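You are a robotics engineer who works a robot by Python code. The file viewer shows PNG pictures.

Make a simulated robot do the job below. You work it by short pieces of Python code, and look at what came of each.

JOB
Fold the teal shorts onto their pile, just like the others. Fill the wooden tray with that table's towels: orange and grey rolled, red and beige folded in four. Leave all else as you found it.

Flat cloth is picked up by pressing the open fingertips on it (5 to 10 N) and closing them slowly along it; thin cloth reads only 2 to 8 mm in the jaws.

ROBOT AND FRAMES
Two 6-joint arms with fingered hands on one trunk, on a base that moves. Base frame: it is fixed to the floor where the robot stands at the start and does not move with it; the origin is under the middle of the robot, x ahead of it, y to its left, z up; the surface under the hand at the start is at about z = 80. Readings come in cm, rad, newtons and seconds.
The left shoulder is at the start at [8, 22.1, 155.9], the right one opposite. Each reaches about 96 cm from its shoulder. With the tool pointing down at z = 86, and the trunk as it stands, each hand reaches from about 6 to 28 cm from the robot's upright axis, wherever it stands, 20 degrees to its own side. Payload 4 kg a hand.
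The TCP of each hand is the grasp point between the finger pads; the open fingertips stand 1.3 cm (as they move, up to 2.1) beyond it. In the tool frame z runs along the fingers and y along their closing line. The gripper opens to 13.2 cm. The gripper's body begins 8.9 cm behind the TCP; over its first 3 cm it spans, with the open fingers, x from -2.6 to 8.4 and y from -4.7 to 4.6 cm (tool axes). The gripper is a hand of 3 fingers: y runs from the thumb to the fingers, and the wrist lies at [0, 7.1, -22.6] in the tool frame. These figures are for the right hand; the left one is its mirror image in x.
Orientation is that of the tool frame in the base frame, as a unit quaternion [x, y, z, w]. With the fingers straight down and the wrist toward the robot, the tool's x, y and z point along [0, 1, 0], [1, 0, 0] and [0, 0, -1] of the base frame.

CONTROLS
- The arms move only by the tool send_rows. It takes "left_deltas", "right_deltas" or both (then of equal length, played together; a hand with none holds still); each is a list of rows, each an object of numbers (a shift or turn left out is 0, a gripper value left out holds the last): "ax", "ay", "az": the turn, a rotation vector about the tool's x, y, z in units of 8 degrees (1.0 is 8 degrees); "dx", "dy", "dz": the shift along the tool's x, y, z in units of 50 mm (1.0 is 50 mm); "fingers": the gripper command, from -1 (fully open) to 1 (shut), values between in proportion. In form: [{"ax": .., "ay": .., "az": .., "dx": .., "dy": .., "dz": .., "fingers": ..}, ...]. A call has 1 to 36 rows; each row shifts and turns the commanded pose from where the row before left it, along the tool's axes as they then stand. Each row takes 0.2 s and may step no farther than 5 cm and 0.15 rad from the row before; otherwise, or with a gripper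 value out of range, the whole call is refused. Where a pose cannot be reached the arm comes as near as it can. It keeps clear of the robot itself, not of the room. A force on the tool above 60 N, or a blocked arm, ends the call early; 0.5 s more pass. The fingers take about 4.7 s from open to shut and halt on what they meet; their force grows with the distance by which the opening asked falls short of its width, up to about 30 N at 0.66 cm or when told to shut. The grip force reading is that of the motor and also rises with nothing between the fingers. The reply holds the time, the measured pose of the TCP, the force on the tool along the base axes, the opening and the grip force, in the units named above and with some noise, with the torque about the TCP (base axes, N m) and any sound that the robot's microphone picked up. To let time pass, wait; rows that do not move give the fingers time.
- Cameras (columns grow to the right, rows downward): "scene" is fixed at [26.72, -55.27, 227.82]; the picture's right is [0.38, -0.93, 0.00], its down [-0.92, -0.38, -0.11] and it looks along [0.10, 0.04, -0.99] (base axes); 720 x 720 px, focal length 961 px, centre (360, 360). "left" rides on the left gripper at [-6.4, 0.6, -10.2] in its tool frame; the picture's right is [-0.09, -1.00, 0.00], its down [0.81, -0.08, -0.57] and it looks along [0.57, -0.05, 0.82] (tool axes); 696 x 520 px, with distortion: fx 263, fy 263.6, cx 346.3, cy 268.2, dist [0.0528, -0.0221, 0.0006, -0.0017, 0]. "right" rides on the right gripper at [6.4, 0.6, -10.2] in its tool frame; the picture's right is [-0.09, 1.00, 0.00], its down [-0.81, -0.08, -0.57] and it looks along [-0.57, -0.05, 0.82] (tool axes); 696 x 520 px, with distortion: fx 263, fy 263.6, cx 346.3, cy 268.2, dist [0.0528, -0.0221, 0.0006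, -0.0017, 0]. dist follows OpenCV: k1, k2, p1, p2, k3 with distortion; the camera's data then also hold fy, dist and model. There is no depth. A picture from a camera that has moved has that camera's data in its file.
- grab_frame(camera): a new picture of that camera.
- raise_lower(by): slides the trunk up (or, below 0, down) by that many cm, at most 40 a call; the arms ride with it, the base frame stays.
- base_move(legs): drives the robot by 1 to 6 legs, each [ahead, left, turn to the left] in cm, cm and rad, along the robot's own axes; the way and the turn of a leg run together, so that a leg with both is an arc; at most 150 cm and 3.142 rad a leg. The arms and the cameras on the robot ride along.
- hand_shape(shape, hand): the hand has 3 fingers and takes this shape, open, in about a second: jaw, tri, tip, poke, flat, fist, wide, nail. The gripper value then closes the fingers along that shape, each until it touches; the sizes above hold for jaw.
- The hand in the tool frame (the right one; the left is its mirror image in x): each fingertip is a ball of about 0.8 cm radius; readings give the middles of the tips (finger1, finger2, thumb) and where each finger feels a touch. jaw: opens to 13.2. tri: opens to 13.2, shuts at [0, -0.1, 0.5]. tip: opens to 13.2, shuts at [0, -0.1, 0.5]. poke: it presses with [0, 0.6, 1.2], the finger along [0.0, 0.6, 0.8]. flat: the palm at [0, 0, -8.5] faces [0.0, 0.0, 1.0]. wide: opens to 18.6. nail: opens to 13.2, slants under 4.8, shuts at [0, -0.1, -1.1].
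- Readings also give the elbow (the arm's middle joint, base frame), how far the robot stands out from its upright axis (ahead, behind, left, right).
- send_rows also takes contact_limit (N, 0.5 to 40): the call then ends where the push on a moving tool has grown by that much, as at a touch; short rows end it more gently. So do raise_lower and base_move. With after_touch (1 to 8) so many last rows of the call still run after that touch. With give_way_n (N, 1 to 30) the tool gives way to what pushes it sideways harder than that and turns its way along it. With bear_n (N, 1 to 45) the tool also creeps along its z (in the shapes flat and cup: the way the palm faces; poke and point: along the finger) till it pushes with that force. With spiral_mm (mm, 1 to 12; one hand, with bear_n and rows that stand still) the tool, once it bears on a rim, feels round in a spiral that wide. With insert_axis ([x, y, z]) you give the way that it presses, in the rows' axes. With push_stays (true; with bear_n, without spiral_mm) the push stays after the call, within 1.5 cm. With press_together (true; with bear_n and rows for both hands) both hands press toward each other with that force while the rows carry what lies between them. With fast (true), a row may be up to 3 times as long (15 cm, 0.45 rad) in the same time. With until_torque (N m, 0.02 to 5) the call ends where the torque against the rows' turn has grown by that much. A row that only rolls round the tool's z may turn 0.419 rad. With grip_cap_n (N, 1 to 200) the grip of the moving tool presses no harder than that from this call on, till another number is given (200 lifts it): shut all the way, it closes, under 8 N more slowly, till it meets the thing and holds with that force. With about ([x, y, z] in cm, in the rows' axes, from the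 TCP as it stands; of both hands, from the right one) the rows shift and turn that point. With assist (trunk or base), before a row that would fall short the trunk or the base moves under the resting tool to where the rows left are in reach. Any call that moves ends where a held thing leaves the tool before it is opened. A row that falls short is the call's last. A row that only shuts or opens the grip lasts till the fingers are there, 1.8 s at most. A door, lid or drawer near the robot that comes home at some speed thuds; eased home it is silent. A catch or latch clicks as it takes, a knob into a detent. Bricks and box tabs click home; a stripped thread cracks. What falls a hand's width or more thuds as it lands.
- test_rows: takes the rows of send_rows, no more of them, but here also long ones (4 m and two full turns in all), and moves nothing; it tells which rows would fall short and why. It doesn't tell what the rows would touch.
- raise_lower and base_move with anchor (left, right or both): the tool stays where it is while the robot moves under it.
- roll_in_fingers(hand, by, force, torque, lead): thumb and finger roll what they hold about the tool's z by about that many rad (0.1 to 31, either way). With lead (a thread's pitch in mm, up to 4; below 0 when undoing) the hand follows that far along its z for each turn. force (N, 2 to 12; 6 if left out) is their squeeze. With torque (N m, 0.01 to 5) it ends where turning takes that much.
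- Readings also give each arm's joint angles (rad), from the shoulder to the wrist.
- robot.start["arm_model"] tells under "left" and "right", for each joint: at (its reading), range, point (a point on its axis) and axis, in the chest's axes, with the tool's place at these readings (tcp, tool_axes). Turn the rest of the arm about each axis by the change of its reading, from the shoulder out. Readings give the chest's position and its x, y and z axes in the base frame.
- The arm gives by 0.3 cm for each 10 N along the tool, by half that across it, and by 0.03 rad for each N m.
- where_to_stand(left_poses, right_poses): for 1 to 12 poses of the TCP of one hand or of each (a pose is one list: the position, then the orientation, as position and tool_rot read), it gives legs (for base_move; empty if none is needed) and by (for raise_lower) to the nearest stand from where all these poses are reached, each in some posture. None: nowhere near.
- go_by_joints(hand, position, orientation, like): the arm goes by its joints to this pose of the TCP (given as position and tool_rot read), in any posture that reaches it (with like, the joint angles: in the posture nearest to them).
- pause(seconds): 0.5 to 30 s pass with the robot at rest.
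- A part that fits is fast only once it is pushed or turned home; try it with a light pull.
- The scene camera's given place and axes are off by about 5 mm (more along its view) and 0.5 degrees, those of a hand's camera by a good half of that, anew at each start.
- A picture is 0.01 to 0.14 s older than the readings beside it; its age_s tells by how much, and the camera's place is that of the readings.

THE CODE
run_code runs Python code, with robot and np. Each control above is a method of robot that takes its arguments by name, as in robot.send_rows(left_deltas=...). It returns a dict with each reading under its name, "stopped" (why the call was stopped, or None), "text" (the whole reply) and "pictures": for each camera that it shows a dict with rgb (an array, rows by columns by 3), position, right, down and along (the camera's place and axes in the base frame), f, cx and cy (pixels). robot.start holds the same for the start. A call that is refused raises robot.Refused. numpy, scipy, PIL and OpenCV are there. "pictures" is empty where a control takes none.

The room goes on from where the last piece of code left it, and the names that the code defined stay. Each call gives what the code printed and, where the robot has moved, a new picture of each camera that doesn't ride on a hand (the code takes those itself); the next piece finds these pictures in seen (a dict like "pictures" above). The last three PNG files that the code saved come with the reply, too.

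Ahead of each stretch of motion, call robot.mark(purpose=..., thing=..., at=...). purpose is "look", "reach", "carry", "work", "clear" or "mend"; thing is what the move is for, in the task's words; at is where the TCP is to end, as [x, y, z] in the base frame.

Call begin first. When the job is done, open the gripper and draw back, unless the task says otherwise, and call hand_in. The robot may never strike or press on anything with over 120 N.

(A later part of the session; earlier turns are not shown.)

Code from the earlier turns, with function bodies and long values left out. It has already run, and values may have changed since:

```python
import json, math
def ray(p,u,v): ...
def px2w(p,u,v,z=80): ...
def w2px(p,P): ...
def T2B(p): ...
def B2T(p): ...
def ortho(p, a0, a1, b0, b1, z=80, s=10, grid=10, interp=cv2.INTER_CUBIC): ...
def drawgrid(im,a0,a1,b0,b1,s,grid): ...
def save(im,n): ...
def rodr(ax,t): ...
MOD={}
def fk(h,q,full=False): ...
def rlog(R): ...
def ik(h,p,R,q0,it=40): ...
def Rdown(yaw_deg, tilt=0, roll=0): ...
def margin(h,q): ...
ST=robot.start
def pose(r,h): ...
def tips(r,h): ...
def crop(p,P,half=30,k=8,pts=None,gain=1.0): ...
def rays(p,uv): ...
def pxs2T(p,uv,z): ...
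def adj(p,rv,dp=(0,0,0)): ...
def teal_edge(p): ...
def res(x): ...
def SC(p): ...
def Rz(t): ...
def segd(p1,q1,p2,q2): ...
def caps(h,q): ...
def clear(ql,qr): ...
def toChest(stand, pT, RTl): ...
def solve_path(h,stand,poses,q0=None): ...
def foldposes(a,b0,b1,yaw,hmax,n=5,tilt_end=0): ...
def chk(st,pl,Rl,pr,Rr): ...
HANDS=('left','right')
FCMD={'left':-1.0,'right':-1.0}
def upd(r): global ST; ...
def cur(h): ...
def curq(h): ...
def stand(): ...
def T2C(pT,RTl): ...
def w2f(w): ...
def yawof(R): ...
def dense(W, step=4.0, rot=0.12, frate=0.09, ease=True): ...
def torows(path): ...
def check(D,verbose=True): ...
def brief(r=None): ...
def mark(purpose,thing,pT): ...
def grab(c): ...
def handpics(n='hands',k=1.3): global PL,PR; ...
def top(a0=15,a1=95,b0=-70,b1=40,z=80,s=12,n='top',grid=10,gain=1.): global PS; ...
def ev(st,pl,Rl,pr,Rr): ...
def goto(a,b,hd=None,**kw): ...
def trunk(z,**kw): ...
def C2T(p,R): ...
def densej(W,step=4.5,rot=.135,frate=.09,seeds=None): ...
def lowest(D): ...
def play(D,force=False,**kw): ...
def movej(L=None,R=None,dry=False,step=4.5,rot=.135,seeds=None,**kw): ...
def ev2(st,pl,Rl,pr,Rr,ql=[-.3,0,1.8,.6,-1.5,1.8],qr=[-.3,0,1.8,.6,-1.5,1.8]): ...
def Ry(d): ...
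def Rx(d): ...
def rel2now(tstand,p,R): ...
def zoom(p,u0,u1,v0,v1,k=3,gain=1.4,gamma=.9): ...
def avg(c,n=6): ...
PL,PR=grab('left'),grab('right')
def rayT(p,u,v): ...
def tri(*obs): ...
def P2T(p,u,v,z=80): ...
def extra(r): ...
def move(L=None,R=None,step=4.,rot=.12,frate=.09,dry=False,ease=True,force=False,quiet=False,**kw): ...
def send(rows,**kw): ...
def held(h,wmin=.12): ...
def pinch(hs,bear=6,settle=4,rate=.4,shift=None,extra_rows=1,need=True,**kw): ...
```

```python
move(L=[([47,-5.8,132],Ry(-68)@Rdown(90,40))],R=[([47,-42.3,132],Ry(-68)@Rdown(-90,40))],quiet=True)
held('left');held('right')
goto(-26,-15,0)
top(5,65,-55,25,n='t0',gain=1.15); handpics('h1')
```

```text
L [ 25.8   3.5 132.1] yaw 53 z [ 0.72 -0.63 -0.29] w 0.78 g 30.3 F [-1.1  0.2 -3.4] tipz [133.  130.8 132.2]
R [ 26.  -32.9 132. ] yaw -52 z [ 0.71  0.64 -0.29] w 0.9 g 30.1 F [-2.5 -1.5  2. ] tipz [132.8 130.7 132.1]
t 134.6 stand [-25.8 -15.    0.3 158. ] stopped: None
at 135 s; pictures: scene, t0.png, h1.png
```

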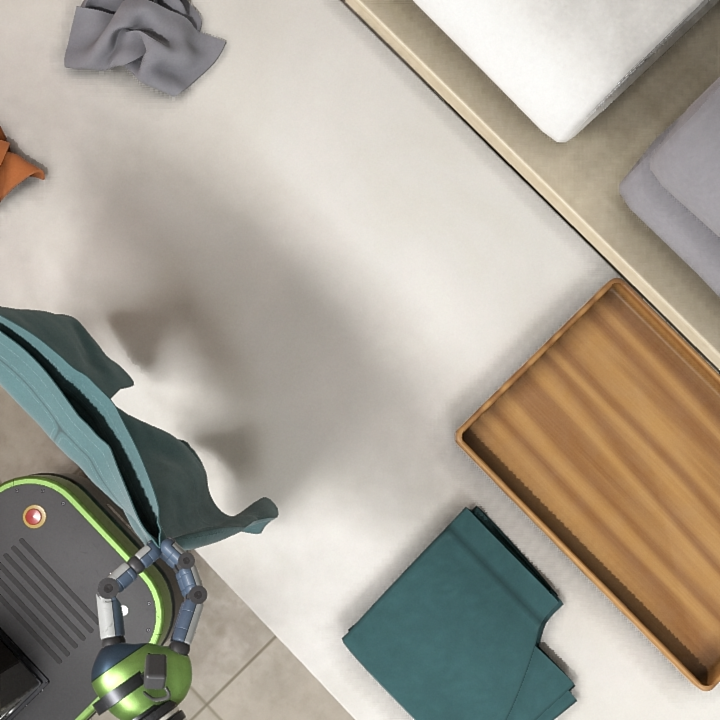

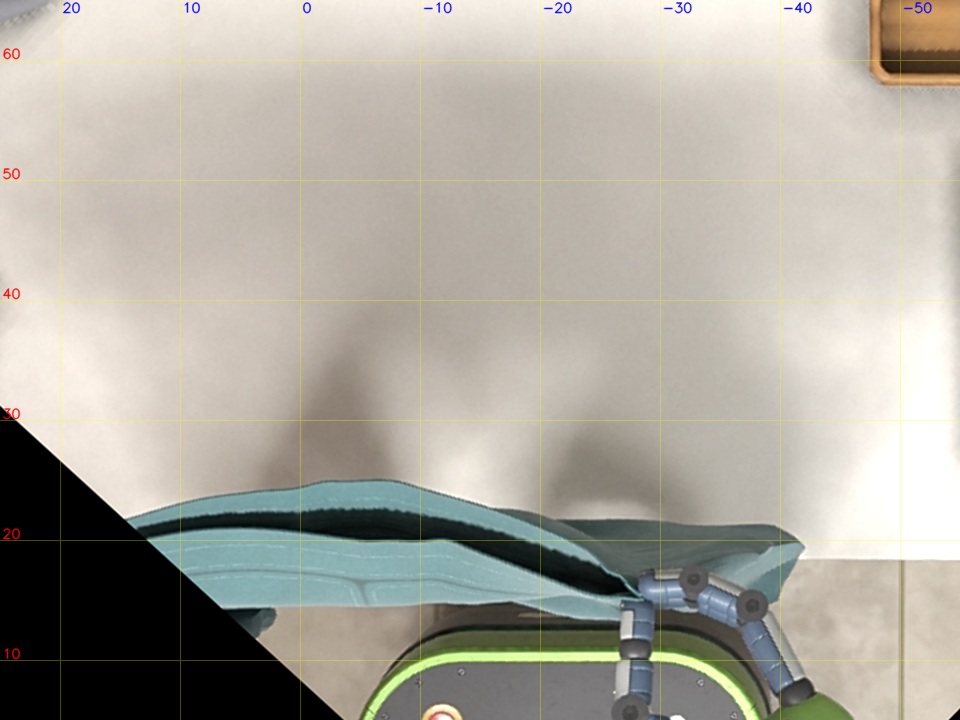

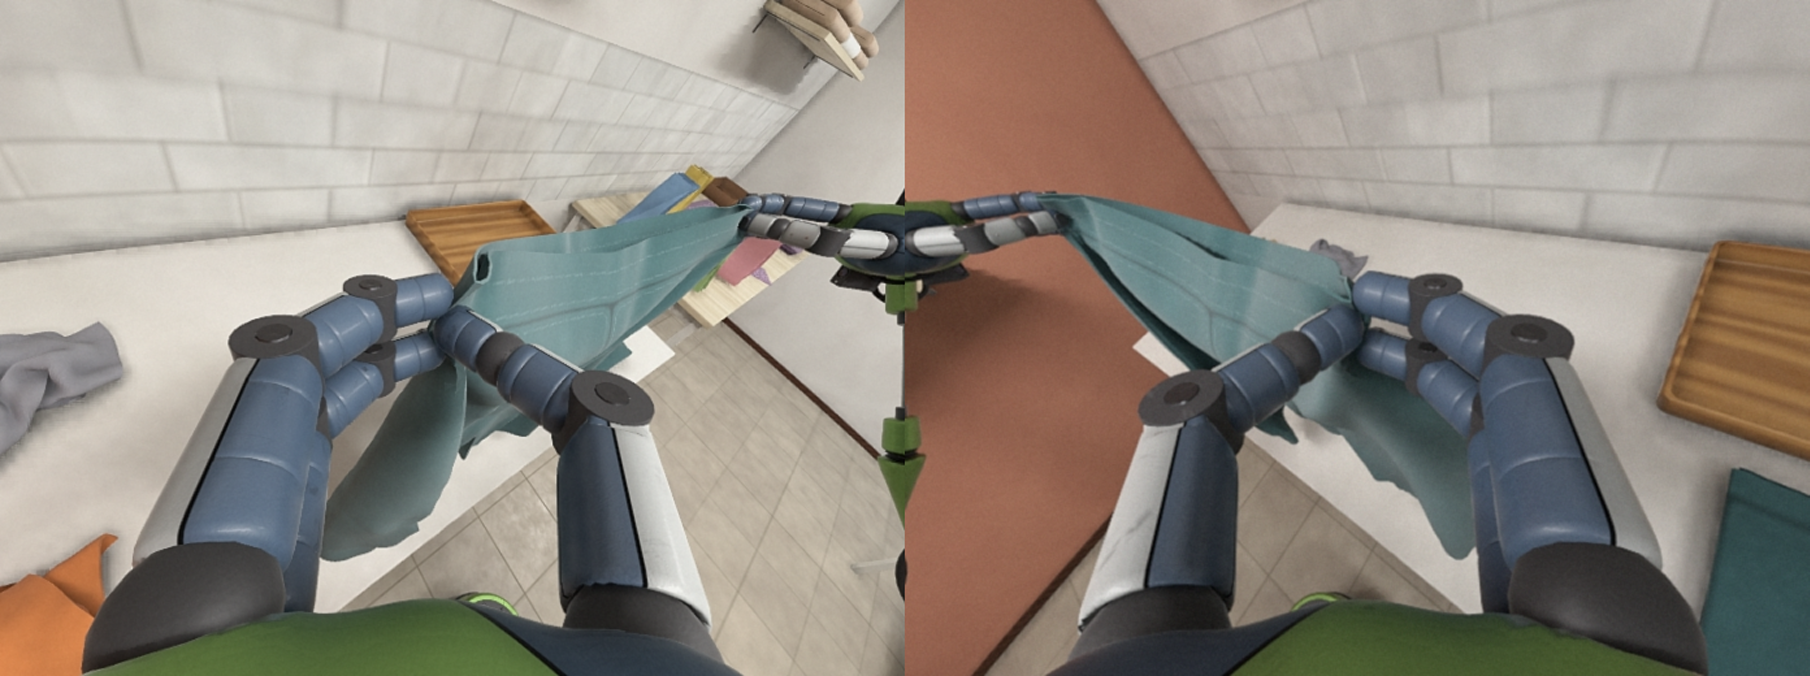

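```python
upd(robot.pause(seconds=1.5))
move(L=[([28,3.3,127],Ry(-64)@Rdown(90,36)),([44,3,115],Ry(-35)@Rdown(90,25))],R=[([28,-33,127],Ry(-64)@Rdown(-90,36)),([44,-33,115],Ry(-35)@Rdown(-90,25))],step=2.5)
goto(-13,-15,0)
top(10,80,-55,25,n='t0',gain=1.15); handpics('h1')
```

```text
13 rows {'left': 'err 0.00@0 marg 0.17 jump 0.10 zlink 121 q [0.22, 0.44, 1.35, 1.21, -1.61, 1.13]', 'right': 'err 0.00@0 marg 0.16 jump 0.11 zlink 121 q [0.23, 0.44, 1.35, 1.22, -1.61, 1.13]'} clear 30.2@13
L [ 44.   3. 115.] yaw 75 z [ 0.52 -0.42 -0.74] w 0.78 g 29.8 F [-0.6 -0.4 -2.1] tipz [115.3 113.9 115.2]
R [ 44. -33. 115.] yaw -75 z [ 0.52  0.43 -0.74] w 0.9 g 29.8 F [-2.1  0.2  1.5] tipz [115.2 113.9 115.2]
t 143.2 stand [-25.9 -15.    0.3 158. ] stopped: None
L [ 57.2   2.7 114.9] yaw 75 z [ 0.52 -0.42 -0.74] w 0.78 g 30.0 F [-0.5 -0.4 -1.9] tipz [115.2 113.8 115.1]
R [ 57.  -33.3 114.9] yaw -75 z [ 0.52  0.42 -0.74] w 0.9 g 30.1 F [-1.9  0.3  1.2] tipz [115.1 113.8 115. ]
t 145.2 stand [-13.5 -14.8   0.  158. ] stopped: None
at 146 s; pictures: scene, t0.png, h1.png
```

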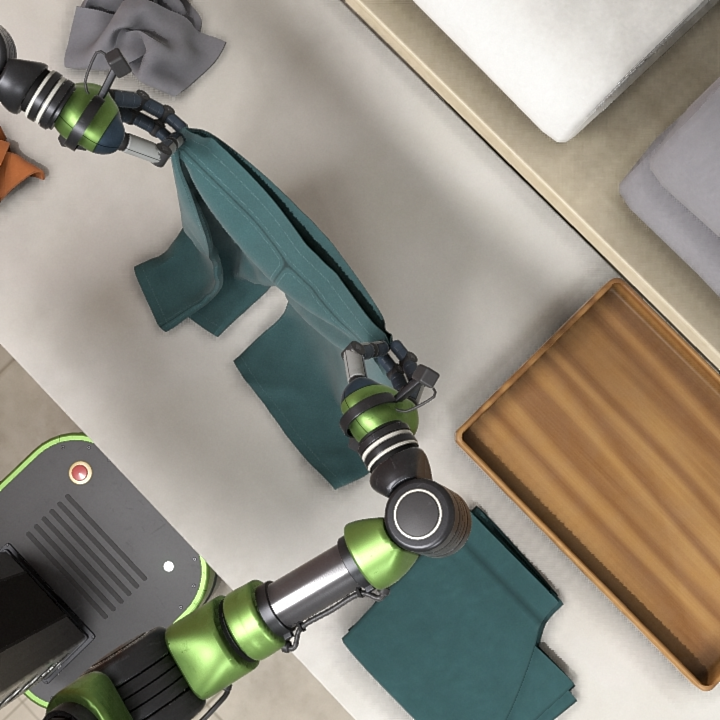

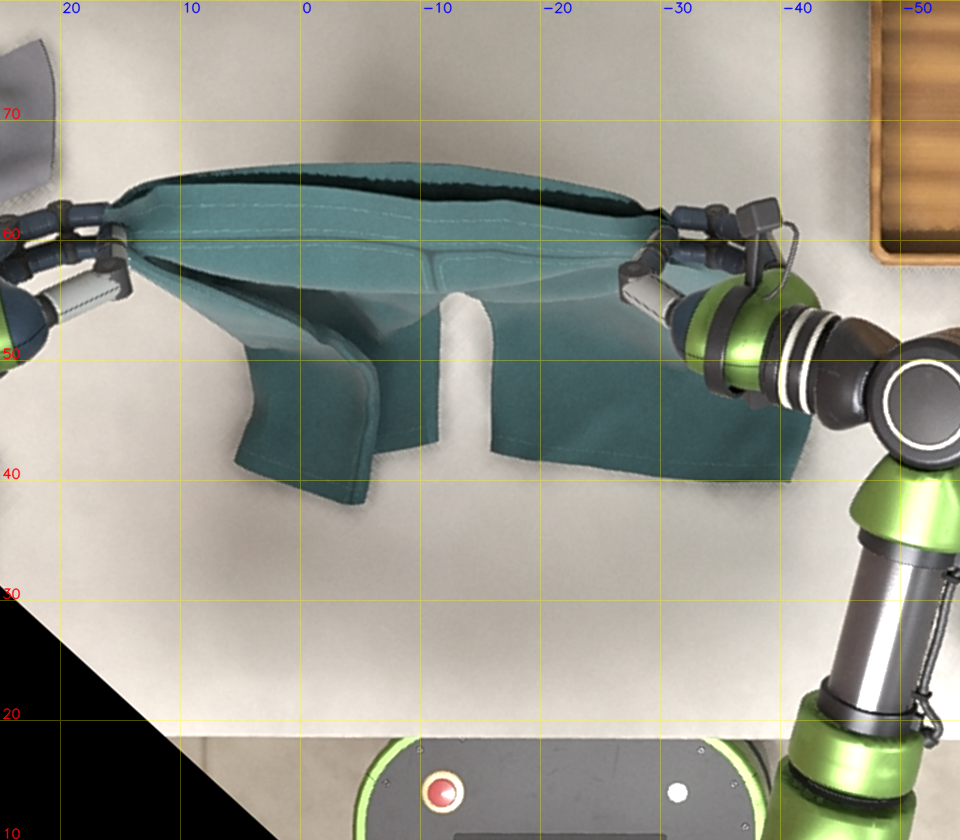

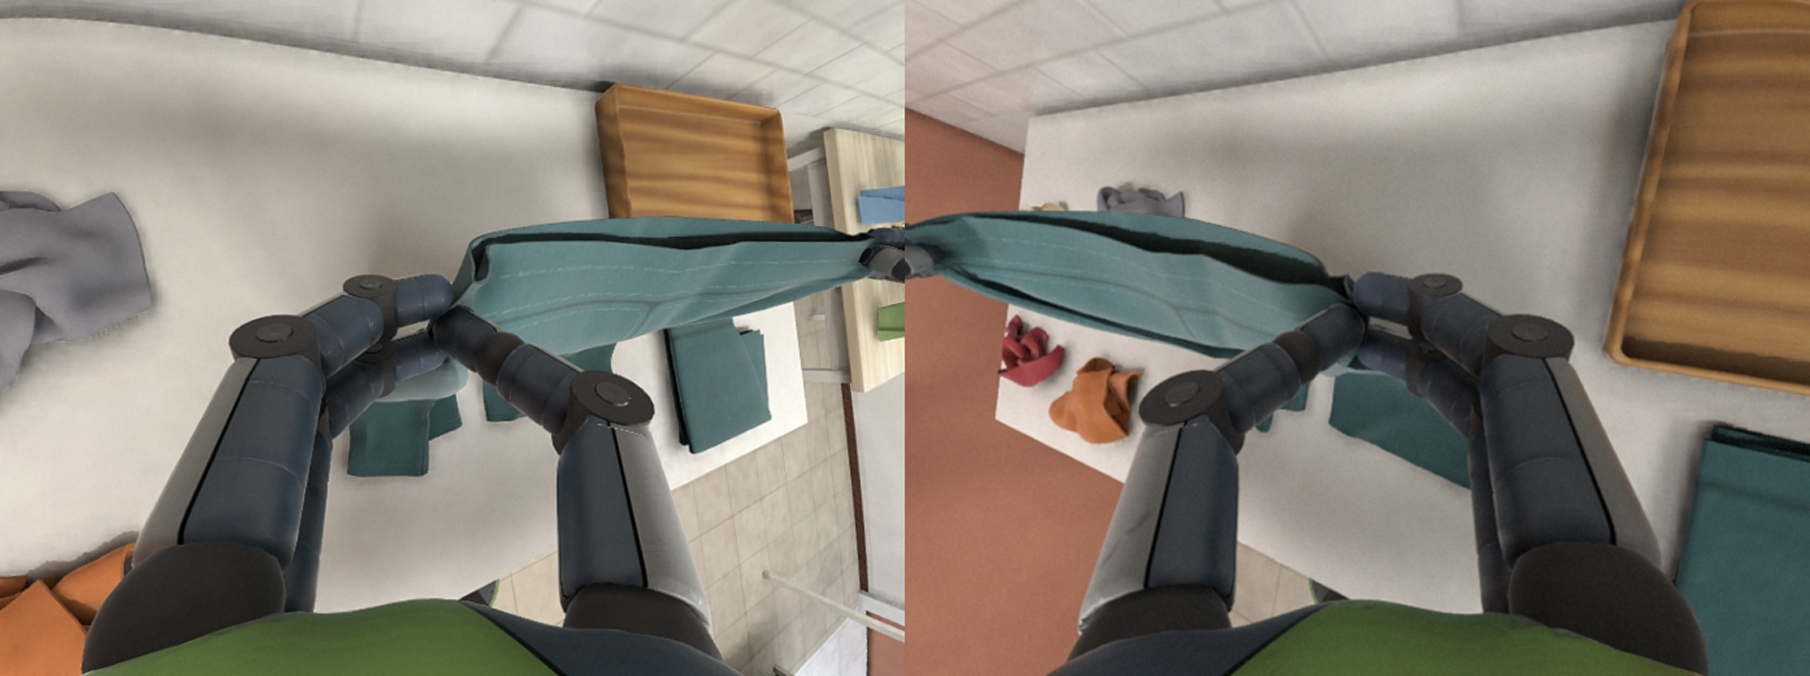

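```python
goto(6,-15,0,anchor='both')
move(L=[([66,3,101],Ry(-18)@Rdown(90,20))],R=[([66,-33,101],Ry(-18)@Rdown(-90,20))],step=3)
trunk(141,anchor='both')
D=move(L=[([78,2.8,83.5],Ry(-12)@Rdown(90,25))],R=[([78,-32.8,83.5],Ry(-12)@Rdown(-90,25))],step=3,dry=True)
```

```text
L [ 56.8   2.6 115.1] yaw 74 z [ 0.52 -0.43 -0.74] w 0.78 g 29.9 F [ 0.5 -0.1 -2.4] tipz [115.4 114.  115.3]
R [ 56.6 -33.4 115. ] yaw -75 z [ 0.52  0.42 -0.74] w 0.86 g 29.5 F [-1.8 -0.   1. ] tipz [115.2 113.9 115.2]
t 152.2 stand [  6.3 -15.3  -0.3 158. ] stopped: None
8 rows {'left': 'err 0.00@0 marg 0.24 jump 0.12 zlink 119 q [0.22, 0.25, 1.31, 1.07, -1.61, 1.19]', 'right': 'err 0.00@0 marg 0.24 jump 0.12 zlink 119 q [0.21, 0.26, 1.3, 1.08, -1.6, 1.19]'} clear 30.1@8
L [ 66.   3. 101.] yaw 84 z [ 0.29 -0.34 -0.89] w 0.74 g 29.8 F [ 0.2 -0.5 -0.9] tipz [100.9 100.2 101.2]
R [ 65.9 -33.  101. ] yaw -83 z [ 0.29  0.34 -0.89] w 0.86 g 30.1 F [-1.5 -0.3  1.1] tipz [100.8 100.2 101.1]
t 154.4 stand [  6.3 -15.3  -0.3 158. ] stopped: None
L [ 66.   3. 101.] yaw 84 z [ 0.29 -0.34 -0.89] w 0.74 g 30.1 F [ 0.8 -1.  -1.2] tipz [101.  100.2 101.2]
R [ 66.  -33.  101.1] yaw -83 z [ 0.29  0.34 -0.89] w 0.86 g 29.8 F [-1.2 -0.2  1. ] tipz [100.9 100.2 101.2]
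t 157.4 stand [  6.3 -15.3  -0.3 141. ] stopped: None
10 rows {'left': 'err 1.69@10 marg 0.00 jump 0.52 zlink 102 q [0.2, 0.97, 0.03, 1.15, -1.41, 0.79]', 'right': 'err 1.88@10 marg 0.00 jump 0.57 zlink 102 q [0.19, 0.97, 0.03, 1.15, -1.41, 0.79]'} clear 29.9@10
left hand would fall short: row 9, 10 (row 9: the arm is stretched; short by 0.4 cm and 0.0 rad; the last pose is in reach with the trunk moved by -15.0 cm; with assist the robot looks for a place from which the rows are in reach)
at 157 s; pictures: scene
```

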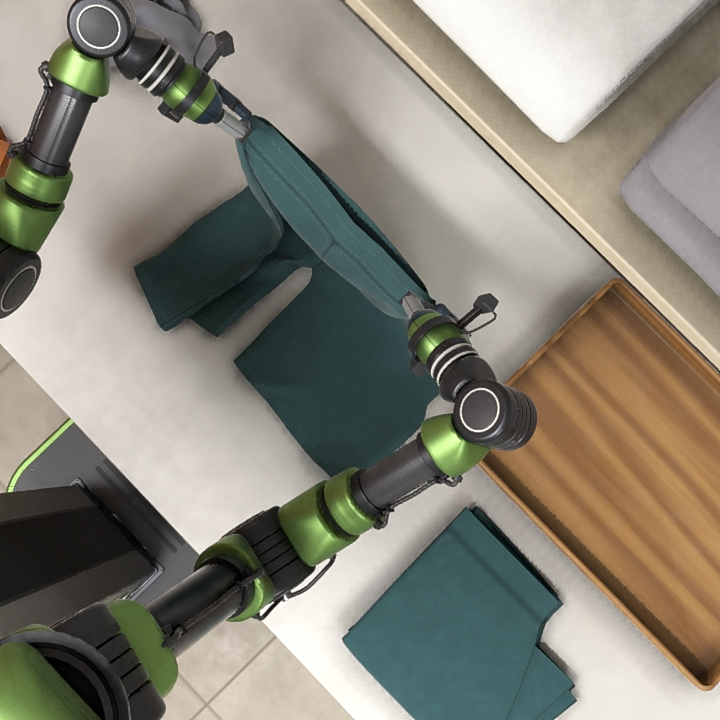

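```python
goto(14.5,-15.3,0,anchor='both')
D=move(L=[([76,2.9,91],Ry(-12)@Rdown(90,18)),([83.5,2.8,83.3],Ry(-3)@Rdown(90,18))],R=[([76,-32.9,91],Ry(-12)@Rdown(-90,18)),([83.5,-32.8,83.3],Ry(-3)@Rdown(-90,18))],step=3,dry=True)
ok,_=check(D,False)
if ok:
    play(D); top(25,95,-55,25,n='t0',gain=1.15); handpics('h1')
```

```text
L [ 66.    2.9 101. ] yaw 84 z [ 0.29 -0.34 -0.89] w 0.74 g 29.5 F [ 0.6 -0.5 -1.4] tipz [101.  100.2 101.2]
R [ 66.  -33.  100.9] yaw -84 z [ 0.29  0.34 -0.89] w 0.86 g 29.6 F [-1.2 -0.2  1. ] tipz [100.8 100.1 101.1]
t 159.9 stand [ 1.43e+01 -1.53e+01  1.00e-01  1.41e+02] stopped: None
11 rows {'left': 'err 0.05@11 marg 0.13 jump 0.34 zlink 103 q [0.15, 0.91, 0.21, 1.02, -1.43, 1.06]', 'right': 'err 0.06@11 marg 0.13 jump 0.34 zlink 103 q [0.16, 0.91, 0.21, 1.02, -1.43, 1.06]'} clear 29.4@11
every row is in reach
11 rows {'left': 'err 0.05@11 marg 0.13 jump 0.34 zlink 103 q [0.15, 0.91, 0.21, 1.02, -1.43, 1.06]', 'right': 'err 0.06@11 marg 0.13 jump 0.34 zlink 103 q [0.16, 0.91, 0.21, 1.02, -1.43, 1.06]'} clear 29.4@11
L [83.8  2.8 83.1] yaw 89 z [ 0.05 -0.31 -0.95] w 0.74 g 30.4 F [ 0.6 -0.3  0.2] tipz [82.7 82.6 83.3]
R [ 83.6 -32.8  83.2] yaw -89 z [ 0.05  0.31 -0.95] w 0.86 g 29.9 F [-0.9 -0.8  0.9] tipz [82.7 82.7 83.4]
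t 163.6 stand [ 1.43e+01 -1.53e+01  1.00e-01  1.41e+02] stopped: None
at 164 s; pictures: scene, t0.png, h1.png
```

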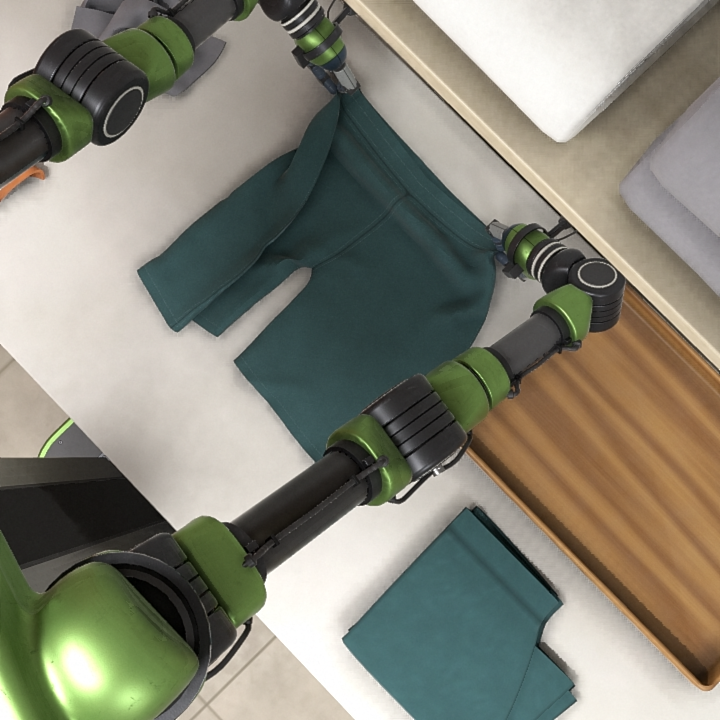

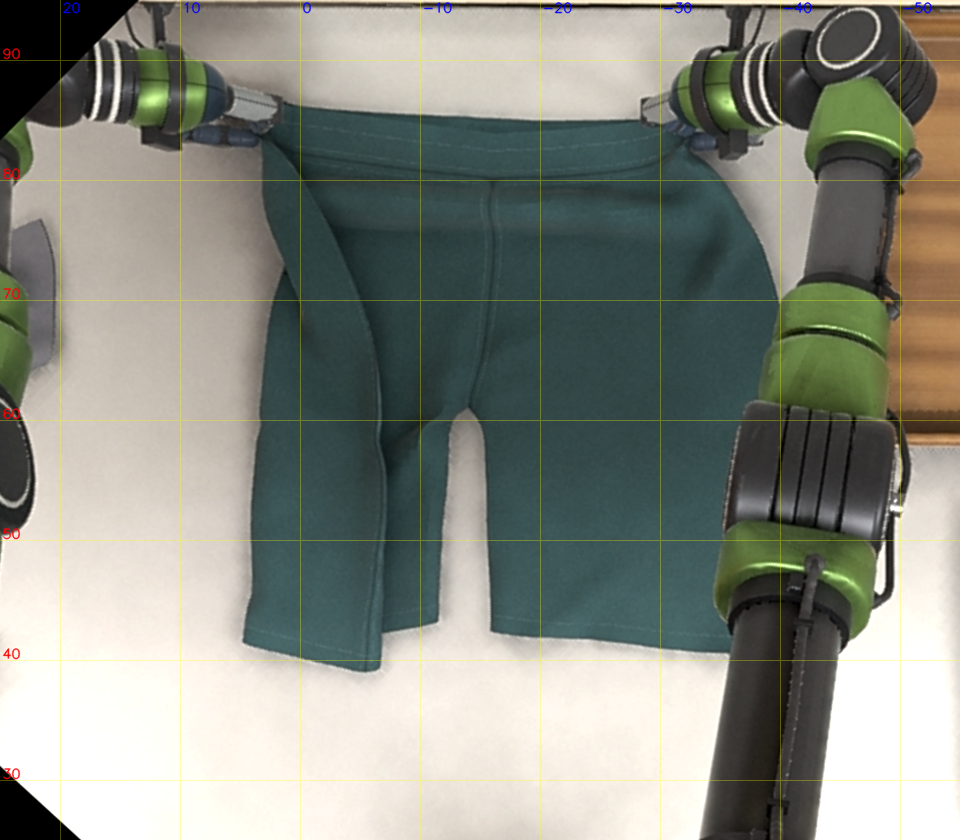

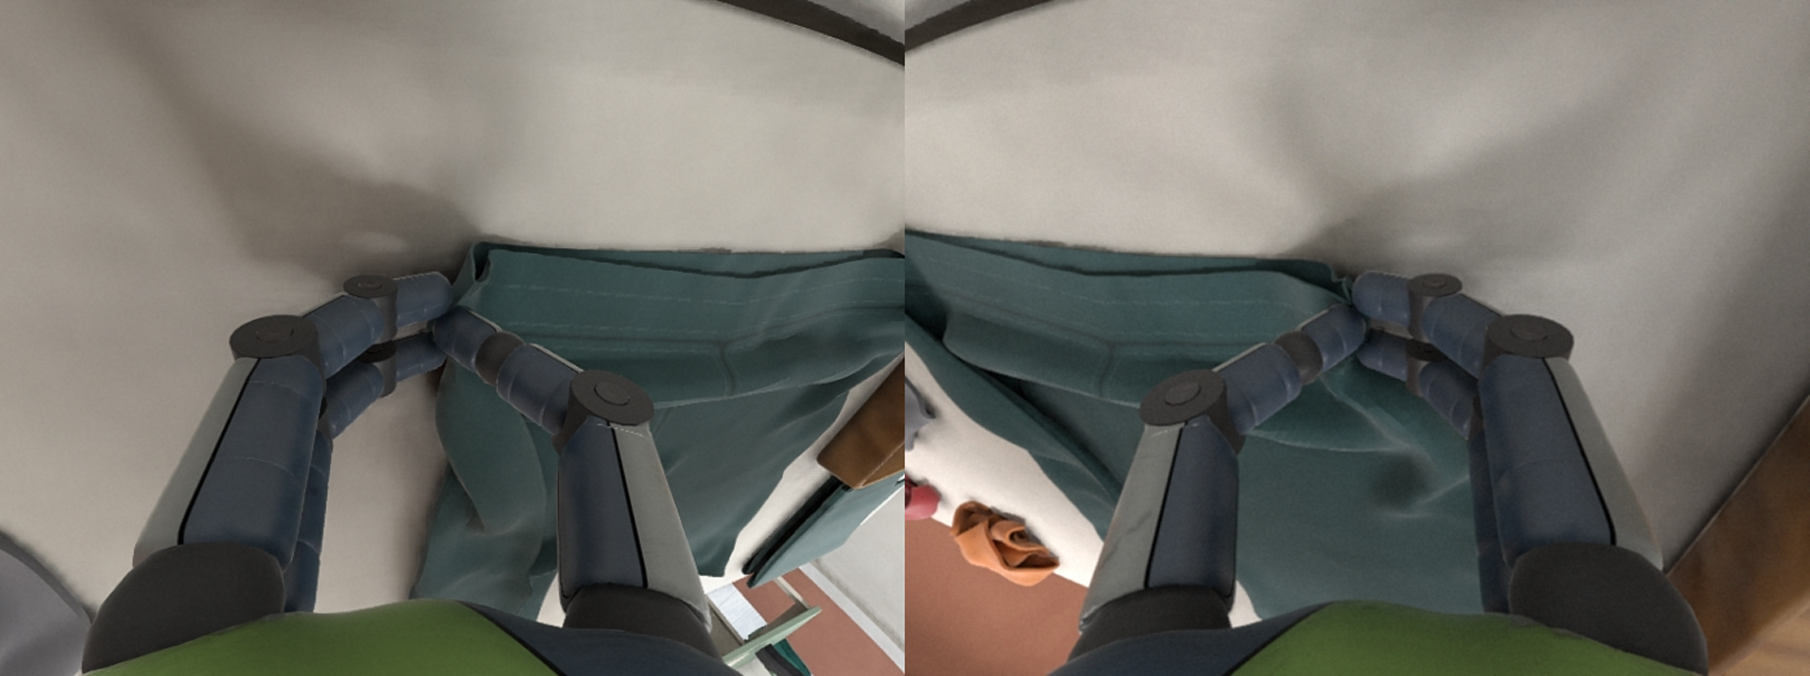

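```python
for st in [(4,-4,17,145.5),(2,-10,10,146),(0,-15,0,146),(2,-15,0,150),(2,-8,15,148)]:
    print(st)
    print('  ',ev2(st,[41.3,-5,81.5],Rdown(90),[42.5,-40,81.5],Rdown(-90)))
    print('  ',ev2(st,[36,5,90],Rdown(90),[37,-43,84],Rdown(-90)))
    print('  ',ev2(st,[30.5,14,82.5],Rdown(90),[30.5,-45.5,82.5],Rdown(-90)))
    print('  ',ev2(st,[30.5,14,82.5],Rdown(90),[73,2,81.5],Rdown(-90),qr=[0,.7,.6,.7,-1.2,1.6]))
```

```text
(4, -4, 17, 145.5)
   (True, False)
   (True, False)
   (True, False)
   (27.0, 0.39, 0.51, [-0.23, -0.34, 1.91, 0.7, -1.62, 1.52], [-0.02, 0.68, 0.55, 0.75, -1.11, 1.58])
(2, -10, 10, 146)
   (24.0, 0.64, 0.12, [-0.47, -0.03, 1.58, 0.68, -1.37, 1.79], [0.7, -0.13, 1.68, 0.63, -1.88, 1.15])
   (True, False)
   (True, False)
   (True, False)
(0, -15, 0, 146)
   (24.0, 0.54, 0.27, [-0.14, -0.12, 1.67, 0.69, -1.47, 1.67], [0.28, -0.06, 1.61, 0.68, -1.73, 1.35])
   (28.1, 0.15, 0.13, [0.18, -0.25, 2.05, 0.72, -1.86, 1.58], [0.42, -0.17, 1.8, 0.67, -1.88, 1.28])
   (22.1, 0.09, 0.07, [0.56, -0.3, 1.87, 0.61, -1.92, 1.12], [0.6, -0.29, 1.85, 0.61, -1.94, 1.09])
   (True, False)
(2, -15, 0, 150)
   (24.0, 0.64, 0.35, [-0.15, -0.15, 1.58, 0.7, -1.37, 1.6], [0.29, -0.09, 1.52, 0.67, -1.65, 1.26])
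   (27.1, 0.24, 0.21, [0.2, -0.31, 1.98, 0.7, -1.77, 1.48], [0.44, -0.21, 1.71, 0.64, -1.8, 1.18])
   (20.6, 0.17, 0.15, [0.61, -0.33, 1.77, 0.58, -1.84, 1.01], [0.64, -0.31, 1.75, 0.57, -1.86, 0.98])
   (True, False)
(2, -8, 15, 148)
   (22.9, 0.72, 0.11, [-0.6, 0.05, 1.43, 0.68, -1.29, 1.78], [0.89, -0.11, 1.61, 0.58, -1.9, 1.02])
   (True, False)
   (True, False)
   (True, False)
at 164 s; pictures: none, as the robot has not moved
```

```python
move(L=[([83.4,3.8,83.5],None,2.6),([81,6,87],Ry(-3)@Rdown(90,8),3.2)],R=[([83.4,-33.8,83.5],None,2.6),([81,-36,87],Ry(-3)@Rdown(-90,8),3.2)],step=2.5,quiet=True)
trunk(151); goto(0,-15,0)
move(L=[([41.3,-5,86],Rdown(90,-2),3.2)],R=[([42.5,-40,86],Rdown(-95,3),3.2)])
top(25,95,-55,25,n='t0',gain=1.15); handpics('h1')
save(np.hstack([ortho(PL,32,52,-15,5,z=81,s=30,grid=5),ortho(PR,32,52,-50,-30,z=80.5,s=30,grid=5)]),'o')
```

```text
9 rows {'left': 'err 54.50@7 marg 0.00 jump 3.99 zlink 103 q [0.11, 0.98, 0.44, 0.87, -1.46, -3.0]', 'right': 'err 0.01@0 marg 0.20 jump 0.34 zlink 103 q [0.16, 0.59, 0.99, 0.84, -1.66, 1.43]'} clear 25.6@8
Traceback (most recent call last):
  File "code46", line 2, in <module>
    move(L=[([83.4,3.8,83.5],None,2.6),([81,6,87],Ry(-3)@Rdown(90,8),3.2)],R=[([83.4,-33.8,83.5],None,2.6),([81,-36,87],Ry(-3)@Rdown(-90,8),3.2)],step=2.5,quiet=True)
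    ~~~~^^^^^^^^^^^^^^^^^^^^^^^^^^^^^^^^^^^^^^^^^^^^^^^^^^^^^^^^^^^^^^^^^^^^^^^^^^^^^^^^^^^^^^^^^^^^^^^^^^^^^^^^^^^^^^^^^^^^^^^^^^^^^^^^^^^^^^^^^^^^^^^^^^^^^^^^^^^^^^
  File "code36", line 12, in move
    if not force and (not good or cl<-4): check(D); raise RuntimeError('path not ok')
                                                    ^^^^^^^^^^^^^^^^^^^^^^^^^^^^^^^^^
RuntimeError: path not ok
at 164 s; pictures: none, as the robot has not moved
```

```python
def ik(h,p,R,q0,it=40):
    m=MOD[h]; q=np.array(q0,float); bq,be=q,1e9
    for k in range(it):
        pp,RR,pts,axs=fk(h,q,True)
        e=np.r_[p-pp,20*rlog(R@RR.T)]; en=np.linalg.norm(e)
        if en<be: bq,be=q.copy(),en
        if en<0.01: break
        J=np.vstack([np.cross(axs,pp-pts).T,20*axs.T])
        dq=np.linalg.solve(J.T@J+(0.3+min(en,5)*2)*np.eye(6),J.T@e)
        n=np.abs(dq).max()
        if n>0.3: dq*=0.3/n
        lo=m['lo'].copy(); lo[2]=.2
        q=np.clip(q+dq,lo,m['hi'])
    return bq,be
move(L=[([83.1,3.8,83.7],None,2.6),([81,6,87],Ry(-3)@Rdown(90,8),3.2)],R=[([83.1,-33.8,83.7],None,2.6),([81,-36,87],Ry(-3)@Rdown(-90,8),3.2)],step=2.5,quiet=True)
trunk(151); goto(0,-15,0)
move(L=[([41.3,-5,86],Rdown(90,-2),3.2)],R=[([42.5,-40,86],Rdown(-95,3),3.2)])
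top(25,95,-55,25,n='t0',gain=1.15); handpics('h1')
save(np.hstack([ortho(PL,32,52,-15,5,z=81,s=30,grid=5),ortho(PR,32,52,-50,-30,z=80.5,s=30,grid=5)]),'o')
```

```text
9 rows {'left': 'err 4.41@9 marg 0.17 jump 0.13 zlink 103 q [0.16, 0.99, 0.2, 0.88, -1.49, 1.13]', 'right': 'err 0.01@0 marg 0.20 jump 0.28 zlink 103 q [0.16, 0.59, 0.99, 0.84, -1.66, 1.43]'} clear 29.4@0
Traceback (most recent call last):
  File "code47", line 16, in <module>
    move(L=[([83.1,3.8,83.7],None,2.6),([81,6,87],Ry(-3)@Rdown(90,8),3.2)],R=[([83.1,-33.8,83.7],None,2.6),([81,-36,87],Ry(-3)@Rdown(-90,8),3.2)],step=2.5,quiet=True)
    ~~~~^^^^^^^^^^^^^^^^^^^^^^^^^^^^^^^^^^^^^^^^^^^^^^^^^^^^^^^^^^^^^^^^^^^^^^^^^^^^^^^^^^^^^^^^^^^^^^^^^^^^^^^^^^^^^^^^^^^^^^^^^^^^^^^^^^^^^^^^^^^^^^^^^^^^^^^^^^^^^^
  File "code36", line 12, in move
    if not force and (not good or cl<-4): check(D); raise RuntimeError('path not ok')
                                                    ^^^^^^^^^^^^^^^^^^^^^^^^^^^^^^^^^
RuntimeError: path not ok
at 164 s; pictures: none, as the robot has not moved
```

```python
for h in HANDS:
    ds=[]
    for e in np.arange(0,.6,.02):
        q=curq(h); q[2]=e; pts=fk(h,q,True)[2]; ds.append((np.linalg.norm(pts[4]-pts[1]),e))
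    print(h,curq(h),max(ds), fk(h,curq(h))[0]-T2C(*cur(h))[0])
```

```text
left [ 0.157  0.878  0.274  1.011 -1.456  1.084] (np.float64(72.10611987510201), np.float64(0.22)) [-0.26035032  0.14956934  0.16401762]
right [ 0.154  0.805  0.424  1.007 -1.489  1.152] (np.float64(72.1057330821105), np.float64(0.22)) [-0.25759058  0.13888683  0.17698723]
at 164 s; pictures: none, as the robot has not moved
```

```python
def ik(h,p,R,q0,it=40):
    m=MOD[h]; q=np.array(q0,float); bq,be=q,1e9
    lo=m['lo'].copy(); lo[2]=.3; q=np.clip(q,lo,m['hi'])
    for k in range(it):
        pp,RR,pts,axs=fk(h,q,True)
        e=np.r_[p-pp,20*rlog(R@RR.T)]; en=np.linalg.norm(e)
        if en<be: bq,be=q.copy(),en
        if en<0.01: break
        J=np.vstack([np.cross(axs,pp-pts).T,20*axs.T])
        dq=np.linalg.solve(J.T@J+(0.3+min(en,5)*2)*np.eye(6),J.T@e)
        n=np.abs(dq).max()
        if n>0.3: dq*=0.3/n
        q=np.clip(q+dq,lo,m['hi'])
    return bq,be
move(L=[([83.1,3.8,83.7],None,2.6),([81,6,87],Ry(-3)@Rdown(90,8),3.2)],R=[([83.1,-33.8,83.7],None,2.6),([81,-36,87],Ry(-3)@Rdown(-90,8),3.2)],step=2.5,quiet=True)
trunk(151); goto(0,-15,0)
move(L=[([41.3,-5,86],Rdown(90,-2),3.2)],R=[([42.5,-40,86],Rdown(-95,3),3.2)])
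top(25,95,-55,25,n='t0',gain=1.15); handpics('h1')
save(np.hstack([ortho(PL,32,52,-15,5,z=81,s=30,grid=5),ortho(PR,32,52,-50,-30,z=80.5,s=30,grid=5)]),'o')
```

```text
9 rows {'left': 'err 1.29@0 marg 0.27 jump 0.29 zlink 103 q [0.16, 0.59, 0.99, 0.84, -1.66, 1.43]', 'right': 'err 0.11@0 marg 0.27 jump 0.28 zlink 103 q [0.16, 0.59, 0.99, 0.84, -1.66, 1.43]'} clear 29.7@0
Traceback (most recent call last):
  File "code49", line 16, in <module>
    move(L=[([83.1,3.8,83.7],None,2.6),([81,6,87],Ry(-3)@Rdown(90,8),3.2)],R=[([83.1,-33.8,83.7],None,2.6),([81,-36,87],Ry(-3)@Rdown(-90,8),3.2)],step=2.5,quiet=True)
    ~~~~^^^^^^^^^^^^^^^^^^^^^^^^^^^^^^^^^^^^^^^^^^^^^^^^^^^^^^^^^^^^^^^^^^^^^^^^^^^^^^^^^^^^^^^^^^^^^^^^^^^^^^^^^^^^^^^^^^^^^^^^^^^^^^^^^^^^^^^^^^^^^^^^^^^^^^^^^^^^^^
  File "code36", line 12, in move
    if not force and (not good or cl<-4): check(D); raise RuntimeError('path not ok')
                                                    ^^^^^^^^^^^^^^^^^^^^^^^^^^^^^^^^^
RuntimeError: path not ok
at 164 s; pictures: none, as the robot has not moved
```

```python
def play(D,force=False,quiet=False,minclear=-4,**kw):
    good,cl=check(D,verbose=not quiet)
    rows={h:torows(D[h]) for h in D}
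    t=robot.test_rows(**{h+'_deltas':v[:36] for h,v in rows.items()})['text']
    n=len(next(iter(rows.values())))
    if not force and ('every row' not in t or cl<minclear or (n>36 and not good)):
        if quiet: check(D)
        raise RuntimeError('path not ok: '+t.split('\n')[0])
    r=send(rows,**kw)
    off={h:float(np.linalg.norm(cur(h)[0]-D[h][-1][0]).round(1)) for h in D}
    if max(off.values())>.6: print('OFF TARGET',off)
    if not quiet: brief(r)
    extra(r); return r
def move(L=None,R=None,step=4.,rot=.12,frate=.09,dry=False,ease=True,**kw):
    D=dense({h:w for h,w in (('left',L),('right',R)) if w is not None},step,rot,frate,ease)
    if dry:
        check(D); print(robot.test_rows(**{h+'_deltas':torows(D[h])[:36] for h in D})['text'].split('\n')[0]); return D
    return play(D,**kw)
move(L=[([83.1,3.8,83.7],None,2.6),([81,6,87],Ry(-3)@Rdown(90,8),3.2)],R=[([83.1,-33.8,83.7],None,2.6),([81,-36,87],Ry(-3)@Rdown(-90,8),3.2)],step=2.5,quiet=True)
trunk(151); goto(0,-15,0)
move(L=[([41.3,-5,86],Rdown(90,-2),3.2)],R=[([42.5,-40,86],Rdown(-95,3),3.2)])
top(25,95,-55,25,n='t0',gain=1.15); handpics('h1')
save(np.hstack([ortho(PL,32,52,-15,5,z=81,s=30,grid=5),ortho(PR,32,52,-50,-30,z=80.5,s=30,grid=5)]),'o')
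```

```text
L [80.8  6.  97. ] yaw 90 z [ 0.05 -0.14 -0.99] w 3.16 g 0.0 F [ 0.4 -0.1 -0.4] tipz [96.2 96.2 97. ]
R [ 81.1 -35.9  96.9] yaw -90 z [ 0.06  0.15 -0.99] w 3.12 g 0.1 F [-0.9 -0.8  0.4] tipz [96.1 96.  96.8]
t 168.9 stand [ 1.43e+01 -1.53e+01  1.00e-01  1.51e+02] stopped: None
L [66.7  6.3 97.1] yaw 90 z [ 0.05 -0.14 -0.99] w 3.16 g 0.0 F [ 0.3 -0.1  0.2] tipz [96.3 96.3 97.1]
R [ 66.9 -35.6  96.9] yaw -90 z [ 0.05  0.14 -0.99] w 3.12 g 0.1 F [-0.4 -0.3  0.8] tipz [96.1 96.  96.8]
t 171.2 stand [  0.2 -14.9   0.  151. ] stopped: None
10 rows {'left': 'err 0.01@0 marg 0.34 jump 0.12 zlink 109 q [-0.18, -0.11, 1.67, 0.65, -1.44, 1.7]', 'right': 'err 0.00@3 marg 0.29 jump 0.10 zlink 108 q [0.33, -0.06, 1.59, 0.73, -1.7, 1.36]'} clear 24.2@10
L [41.2 -5.  86.1] yaw 90 z [-0.    0.03 -1.  ] w 3.16 g 0.0 F [ 0.4 -0.1  0.1] tipz [85.6 85.7 85.6]
R [ 42.4 -40.   86. ] yaw -95 z [ 0.01  0.06 -1.  ] w 3.12 g 0.2 F [-0.1 -0.   1.1] tipz [85.4 85.4 85.8]
t 173.8 stand [  0.2 -14.9   0.  151. ] stopped: None
at 174 s; pictures: scene, t0.png, h1.png, o.png
```

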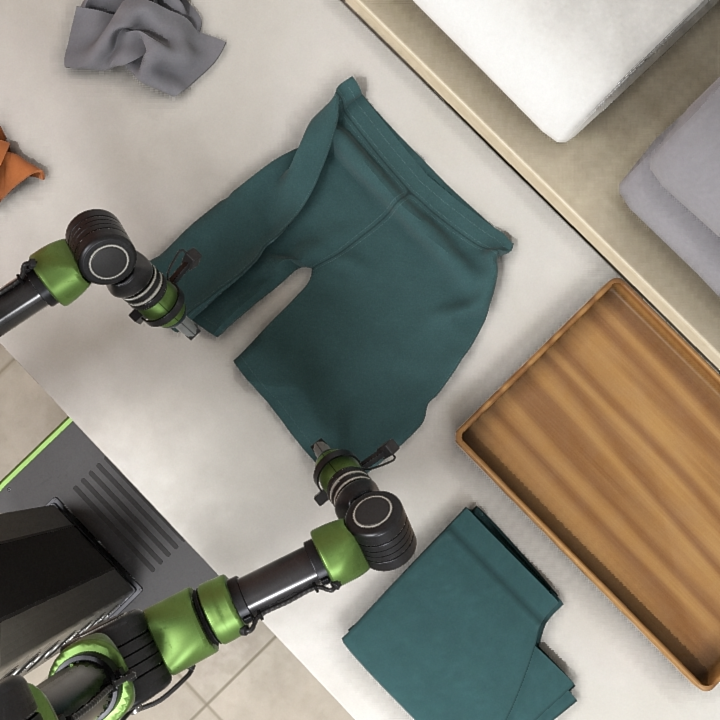

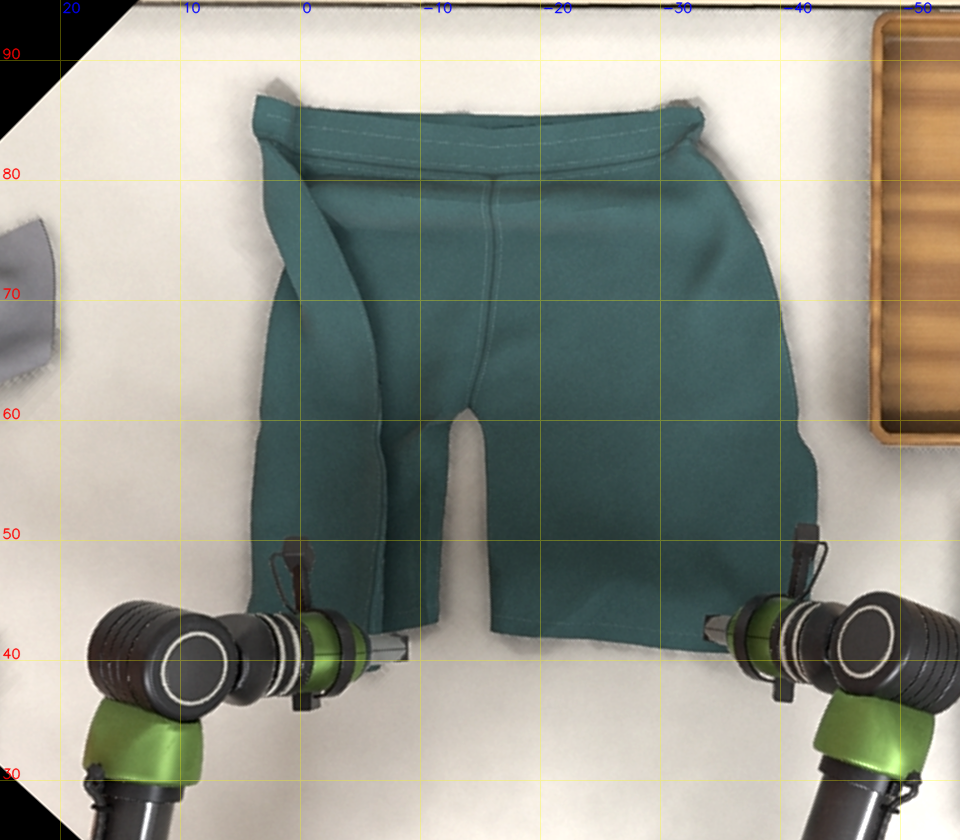

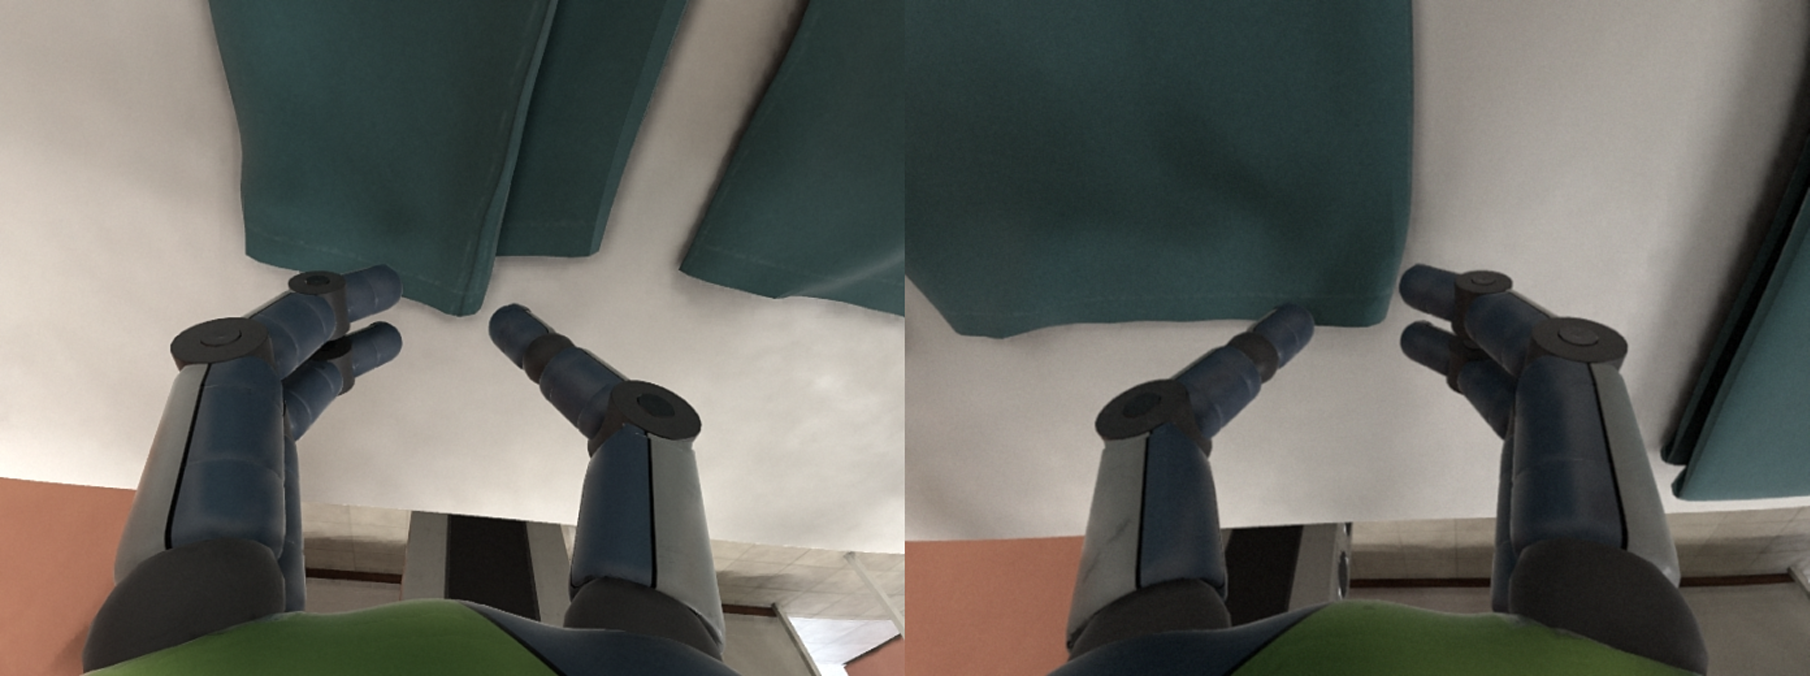

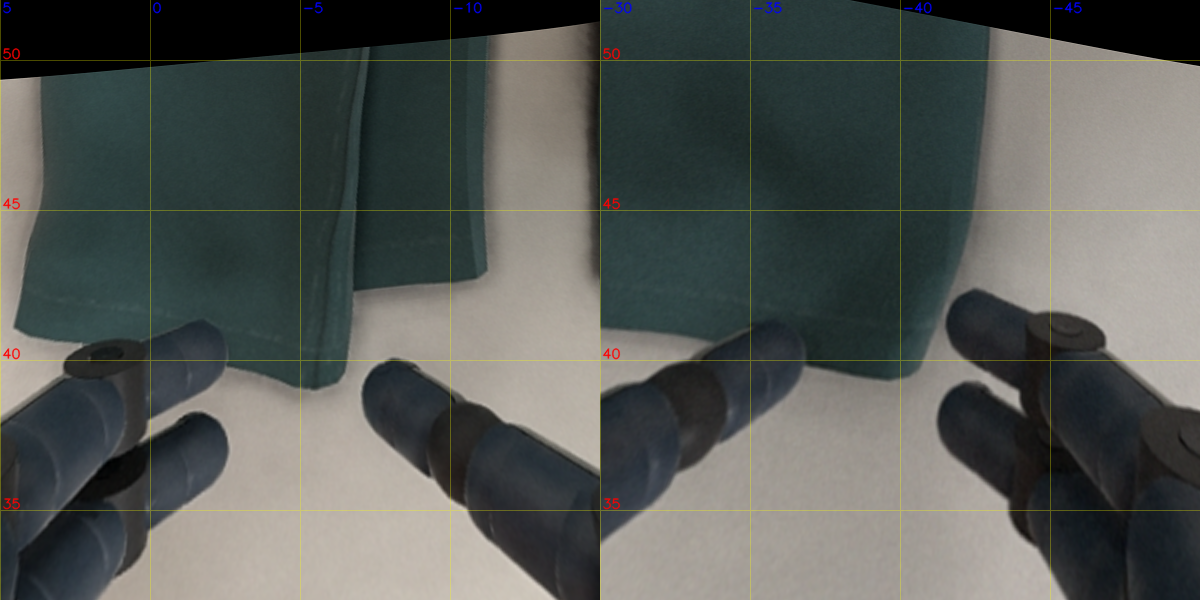

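```python
move(L=[([41.4,-5.2,81.9],Rdown(90,-2),3.2)],R=[([42.9,-40.4,81.9],Rdown(-103,3),3.4)],step=1.8,quiet=True)
pinch(HANDS)
handpics('h0')
move(L=[([41,-3,87],Rdown(90)),([38,6,88.5],Rdown(90)),([35,12,86],Rdown(90,3)),([30.5,13.5,83.5],Rdown(90,3))],
     R=[([42.5,-41,83.5],None),([39,-43,84],Rdown(-95,3)),([35.5,-44.5,84],Rdown(-90,3)),([30.5,-45,83.5],Rdown(-90,3))],step=2.5)
top(20,90,-55,25,n='t0',gain=1.15); handpics('h1')
```

```text
L [41.4 -5.2 81.4] yaw 90 z [ 0.    0.04 -1.  ] w 1.09 g 29.9 F [-0.2  0.7  6.1] tipz [81.2 81.2 81.4]
R [ 42.9 -40.4  81.2] yaw -103 z [ 0.01  0.05 -1.  ] w 0.9 g 30.5 F [0.1 0.1 5.2] tipz [80.9 80.9 81.2]
t 181.6 stand [  0.2 -14.9   0.  151. ] stopped: None
14 rows {'left': 'err 0.00@0 marg 0.17 jump 0.09 zlink 104 q [0.56, -0.28, 1.72, 0.64, -1.84, 1.05]', 'right': 'err 0.00@4 marg 0.13 jump 0.04 zlink 103 q [0.63, -0.25, 1.69, 0.62, -1.88, 1.0]'} clear 23.4@14
L [30.4 13.5 83.3] yaw 90 z [-0.   -0.06 -1.  ] w 0.97 g 30.5 F [ 1.4 -1.2 -0.3] tipz [82.9 82.9 83.3]
R [ 30.6 -45.   83.3] yaw -90 z [-0.    0.05 -1.  ] w 0.86 g 30.1 F [0.4 0.3 0.8] tipz [83.  83.  83.3]
t 184.9 stand [  0.2 -14.9   0.  151. ] stopped: None
at 185 s; pictures: scene, h0.png, t0.png, h1.png
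```

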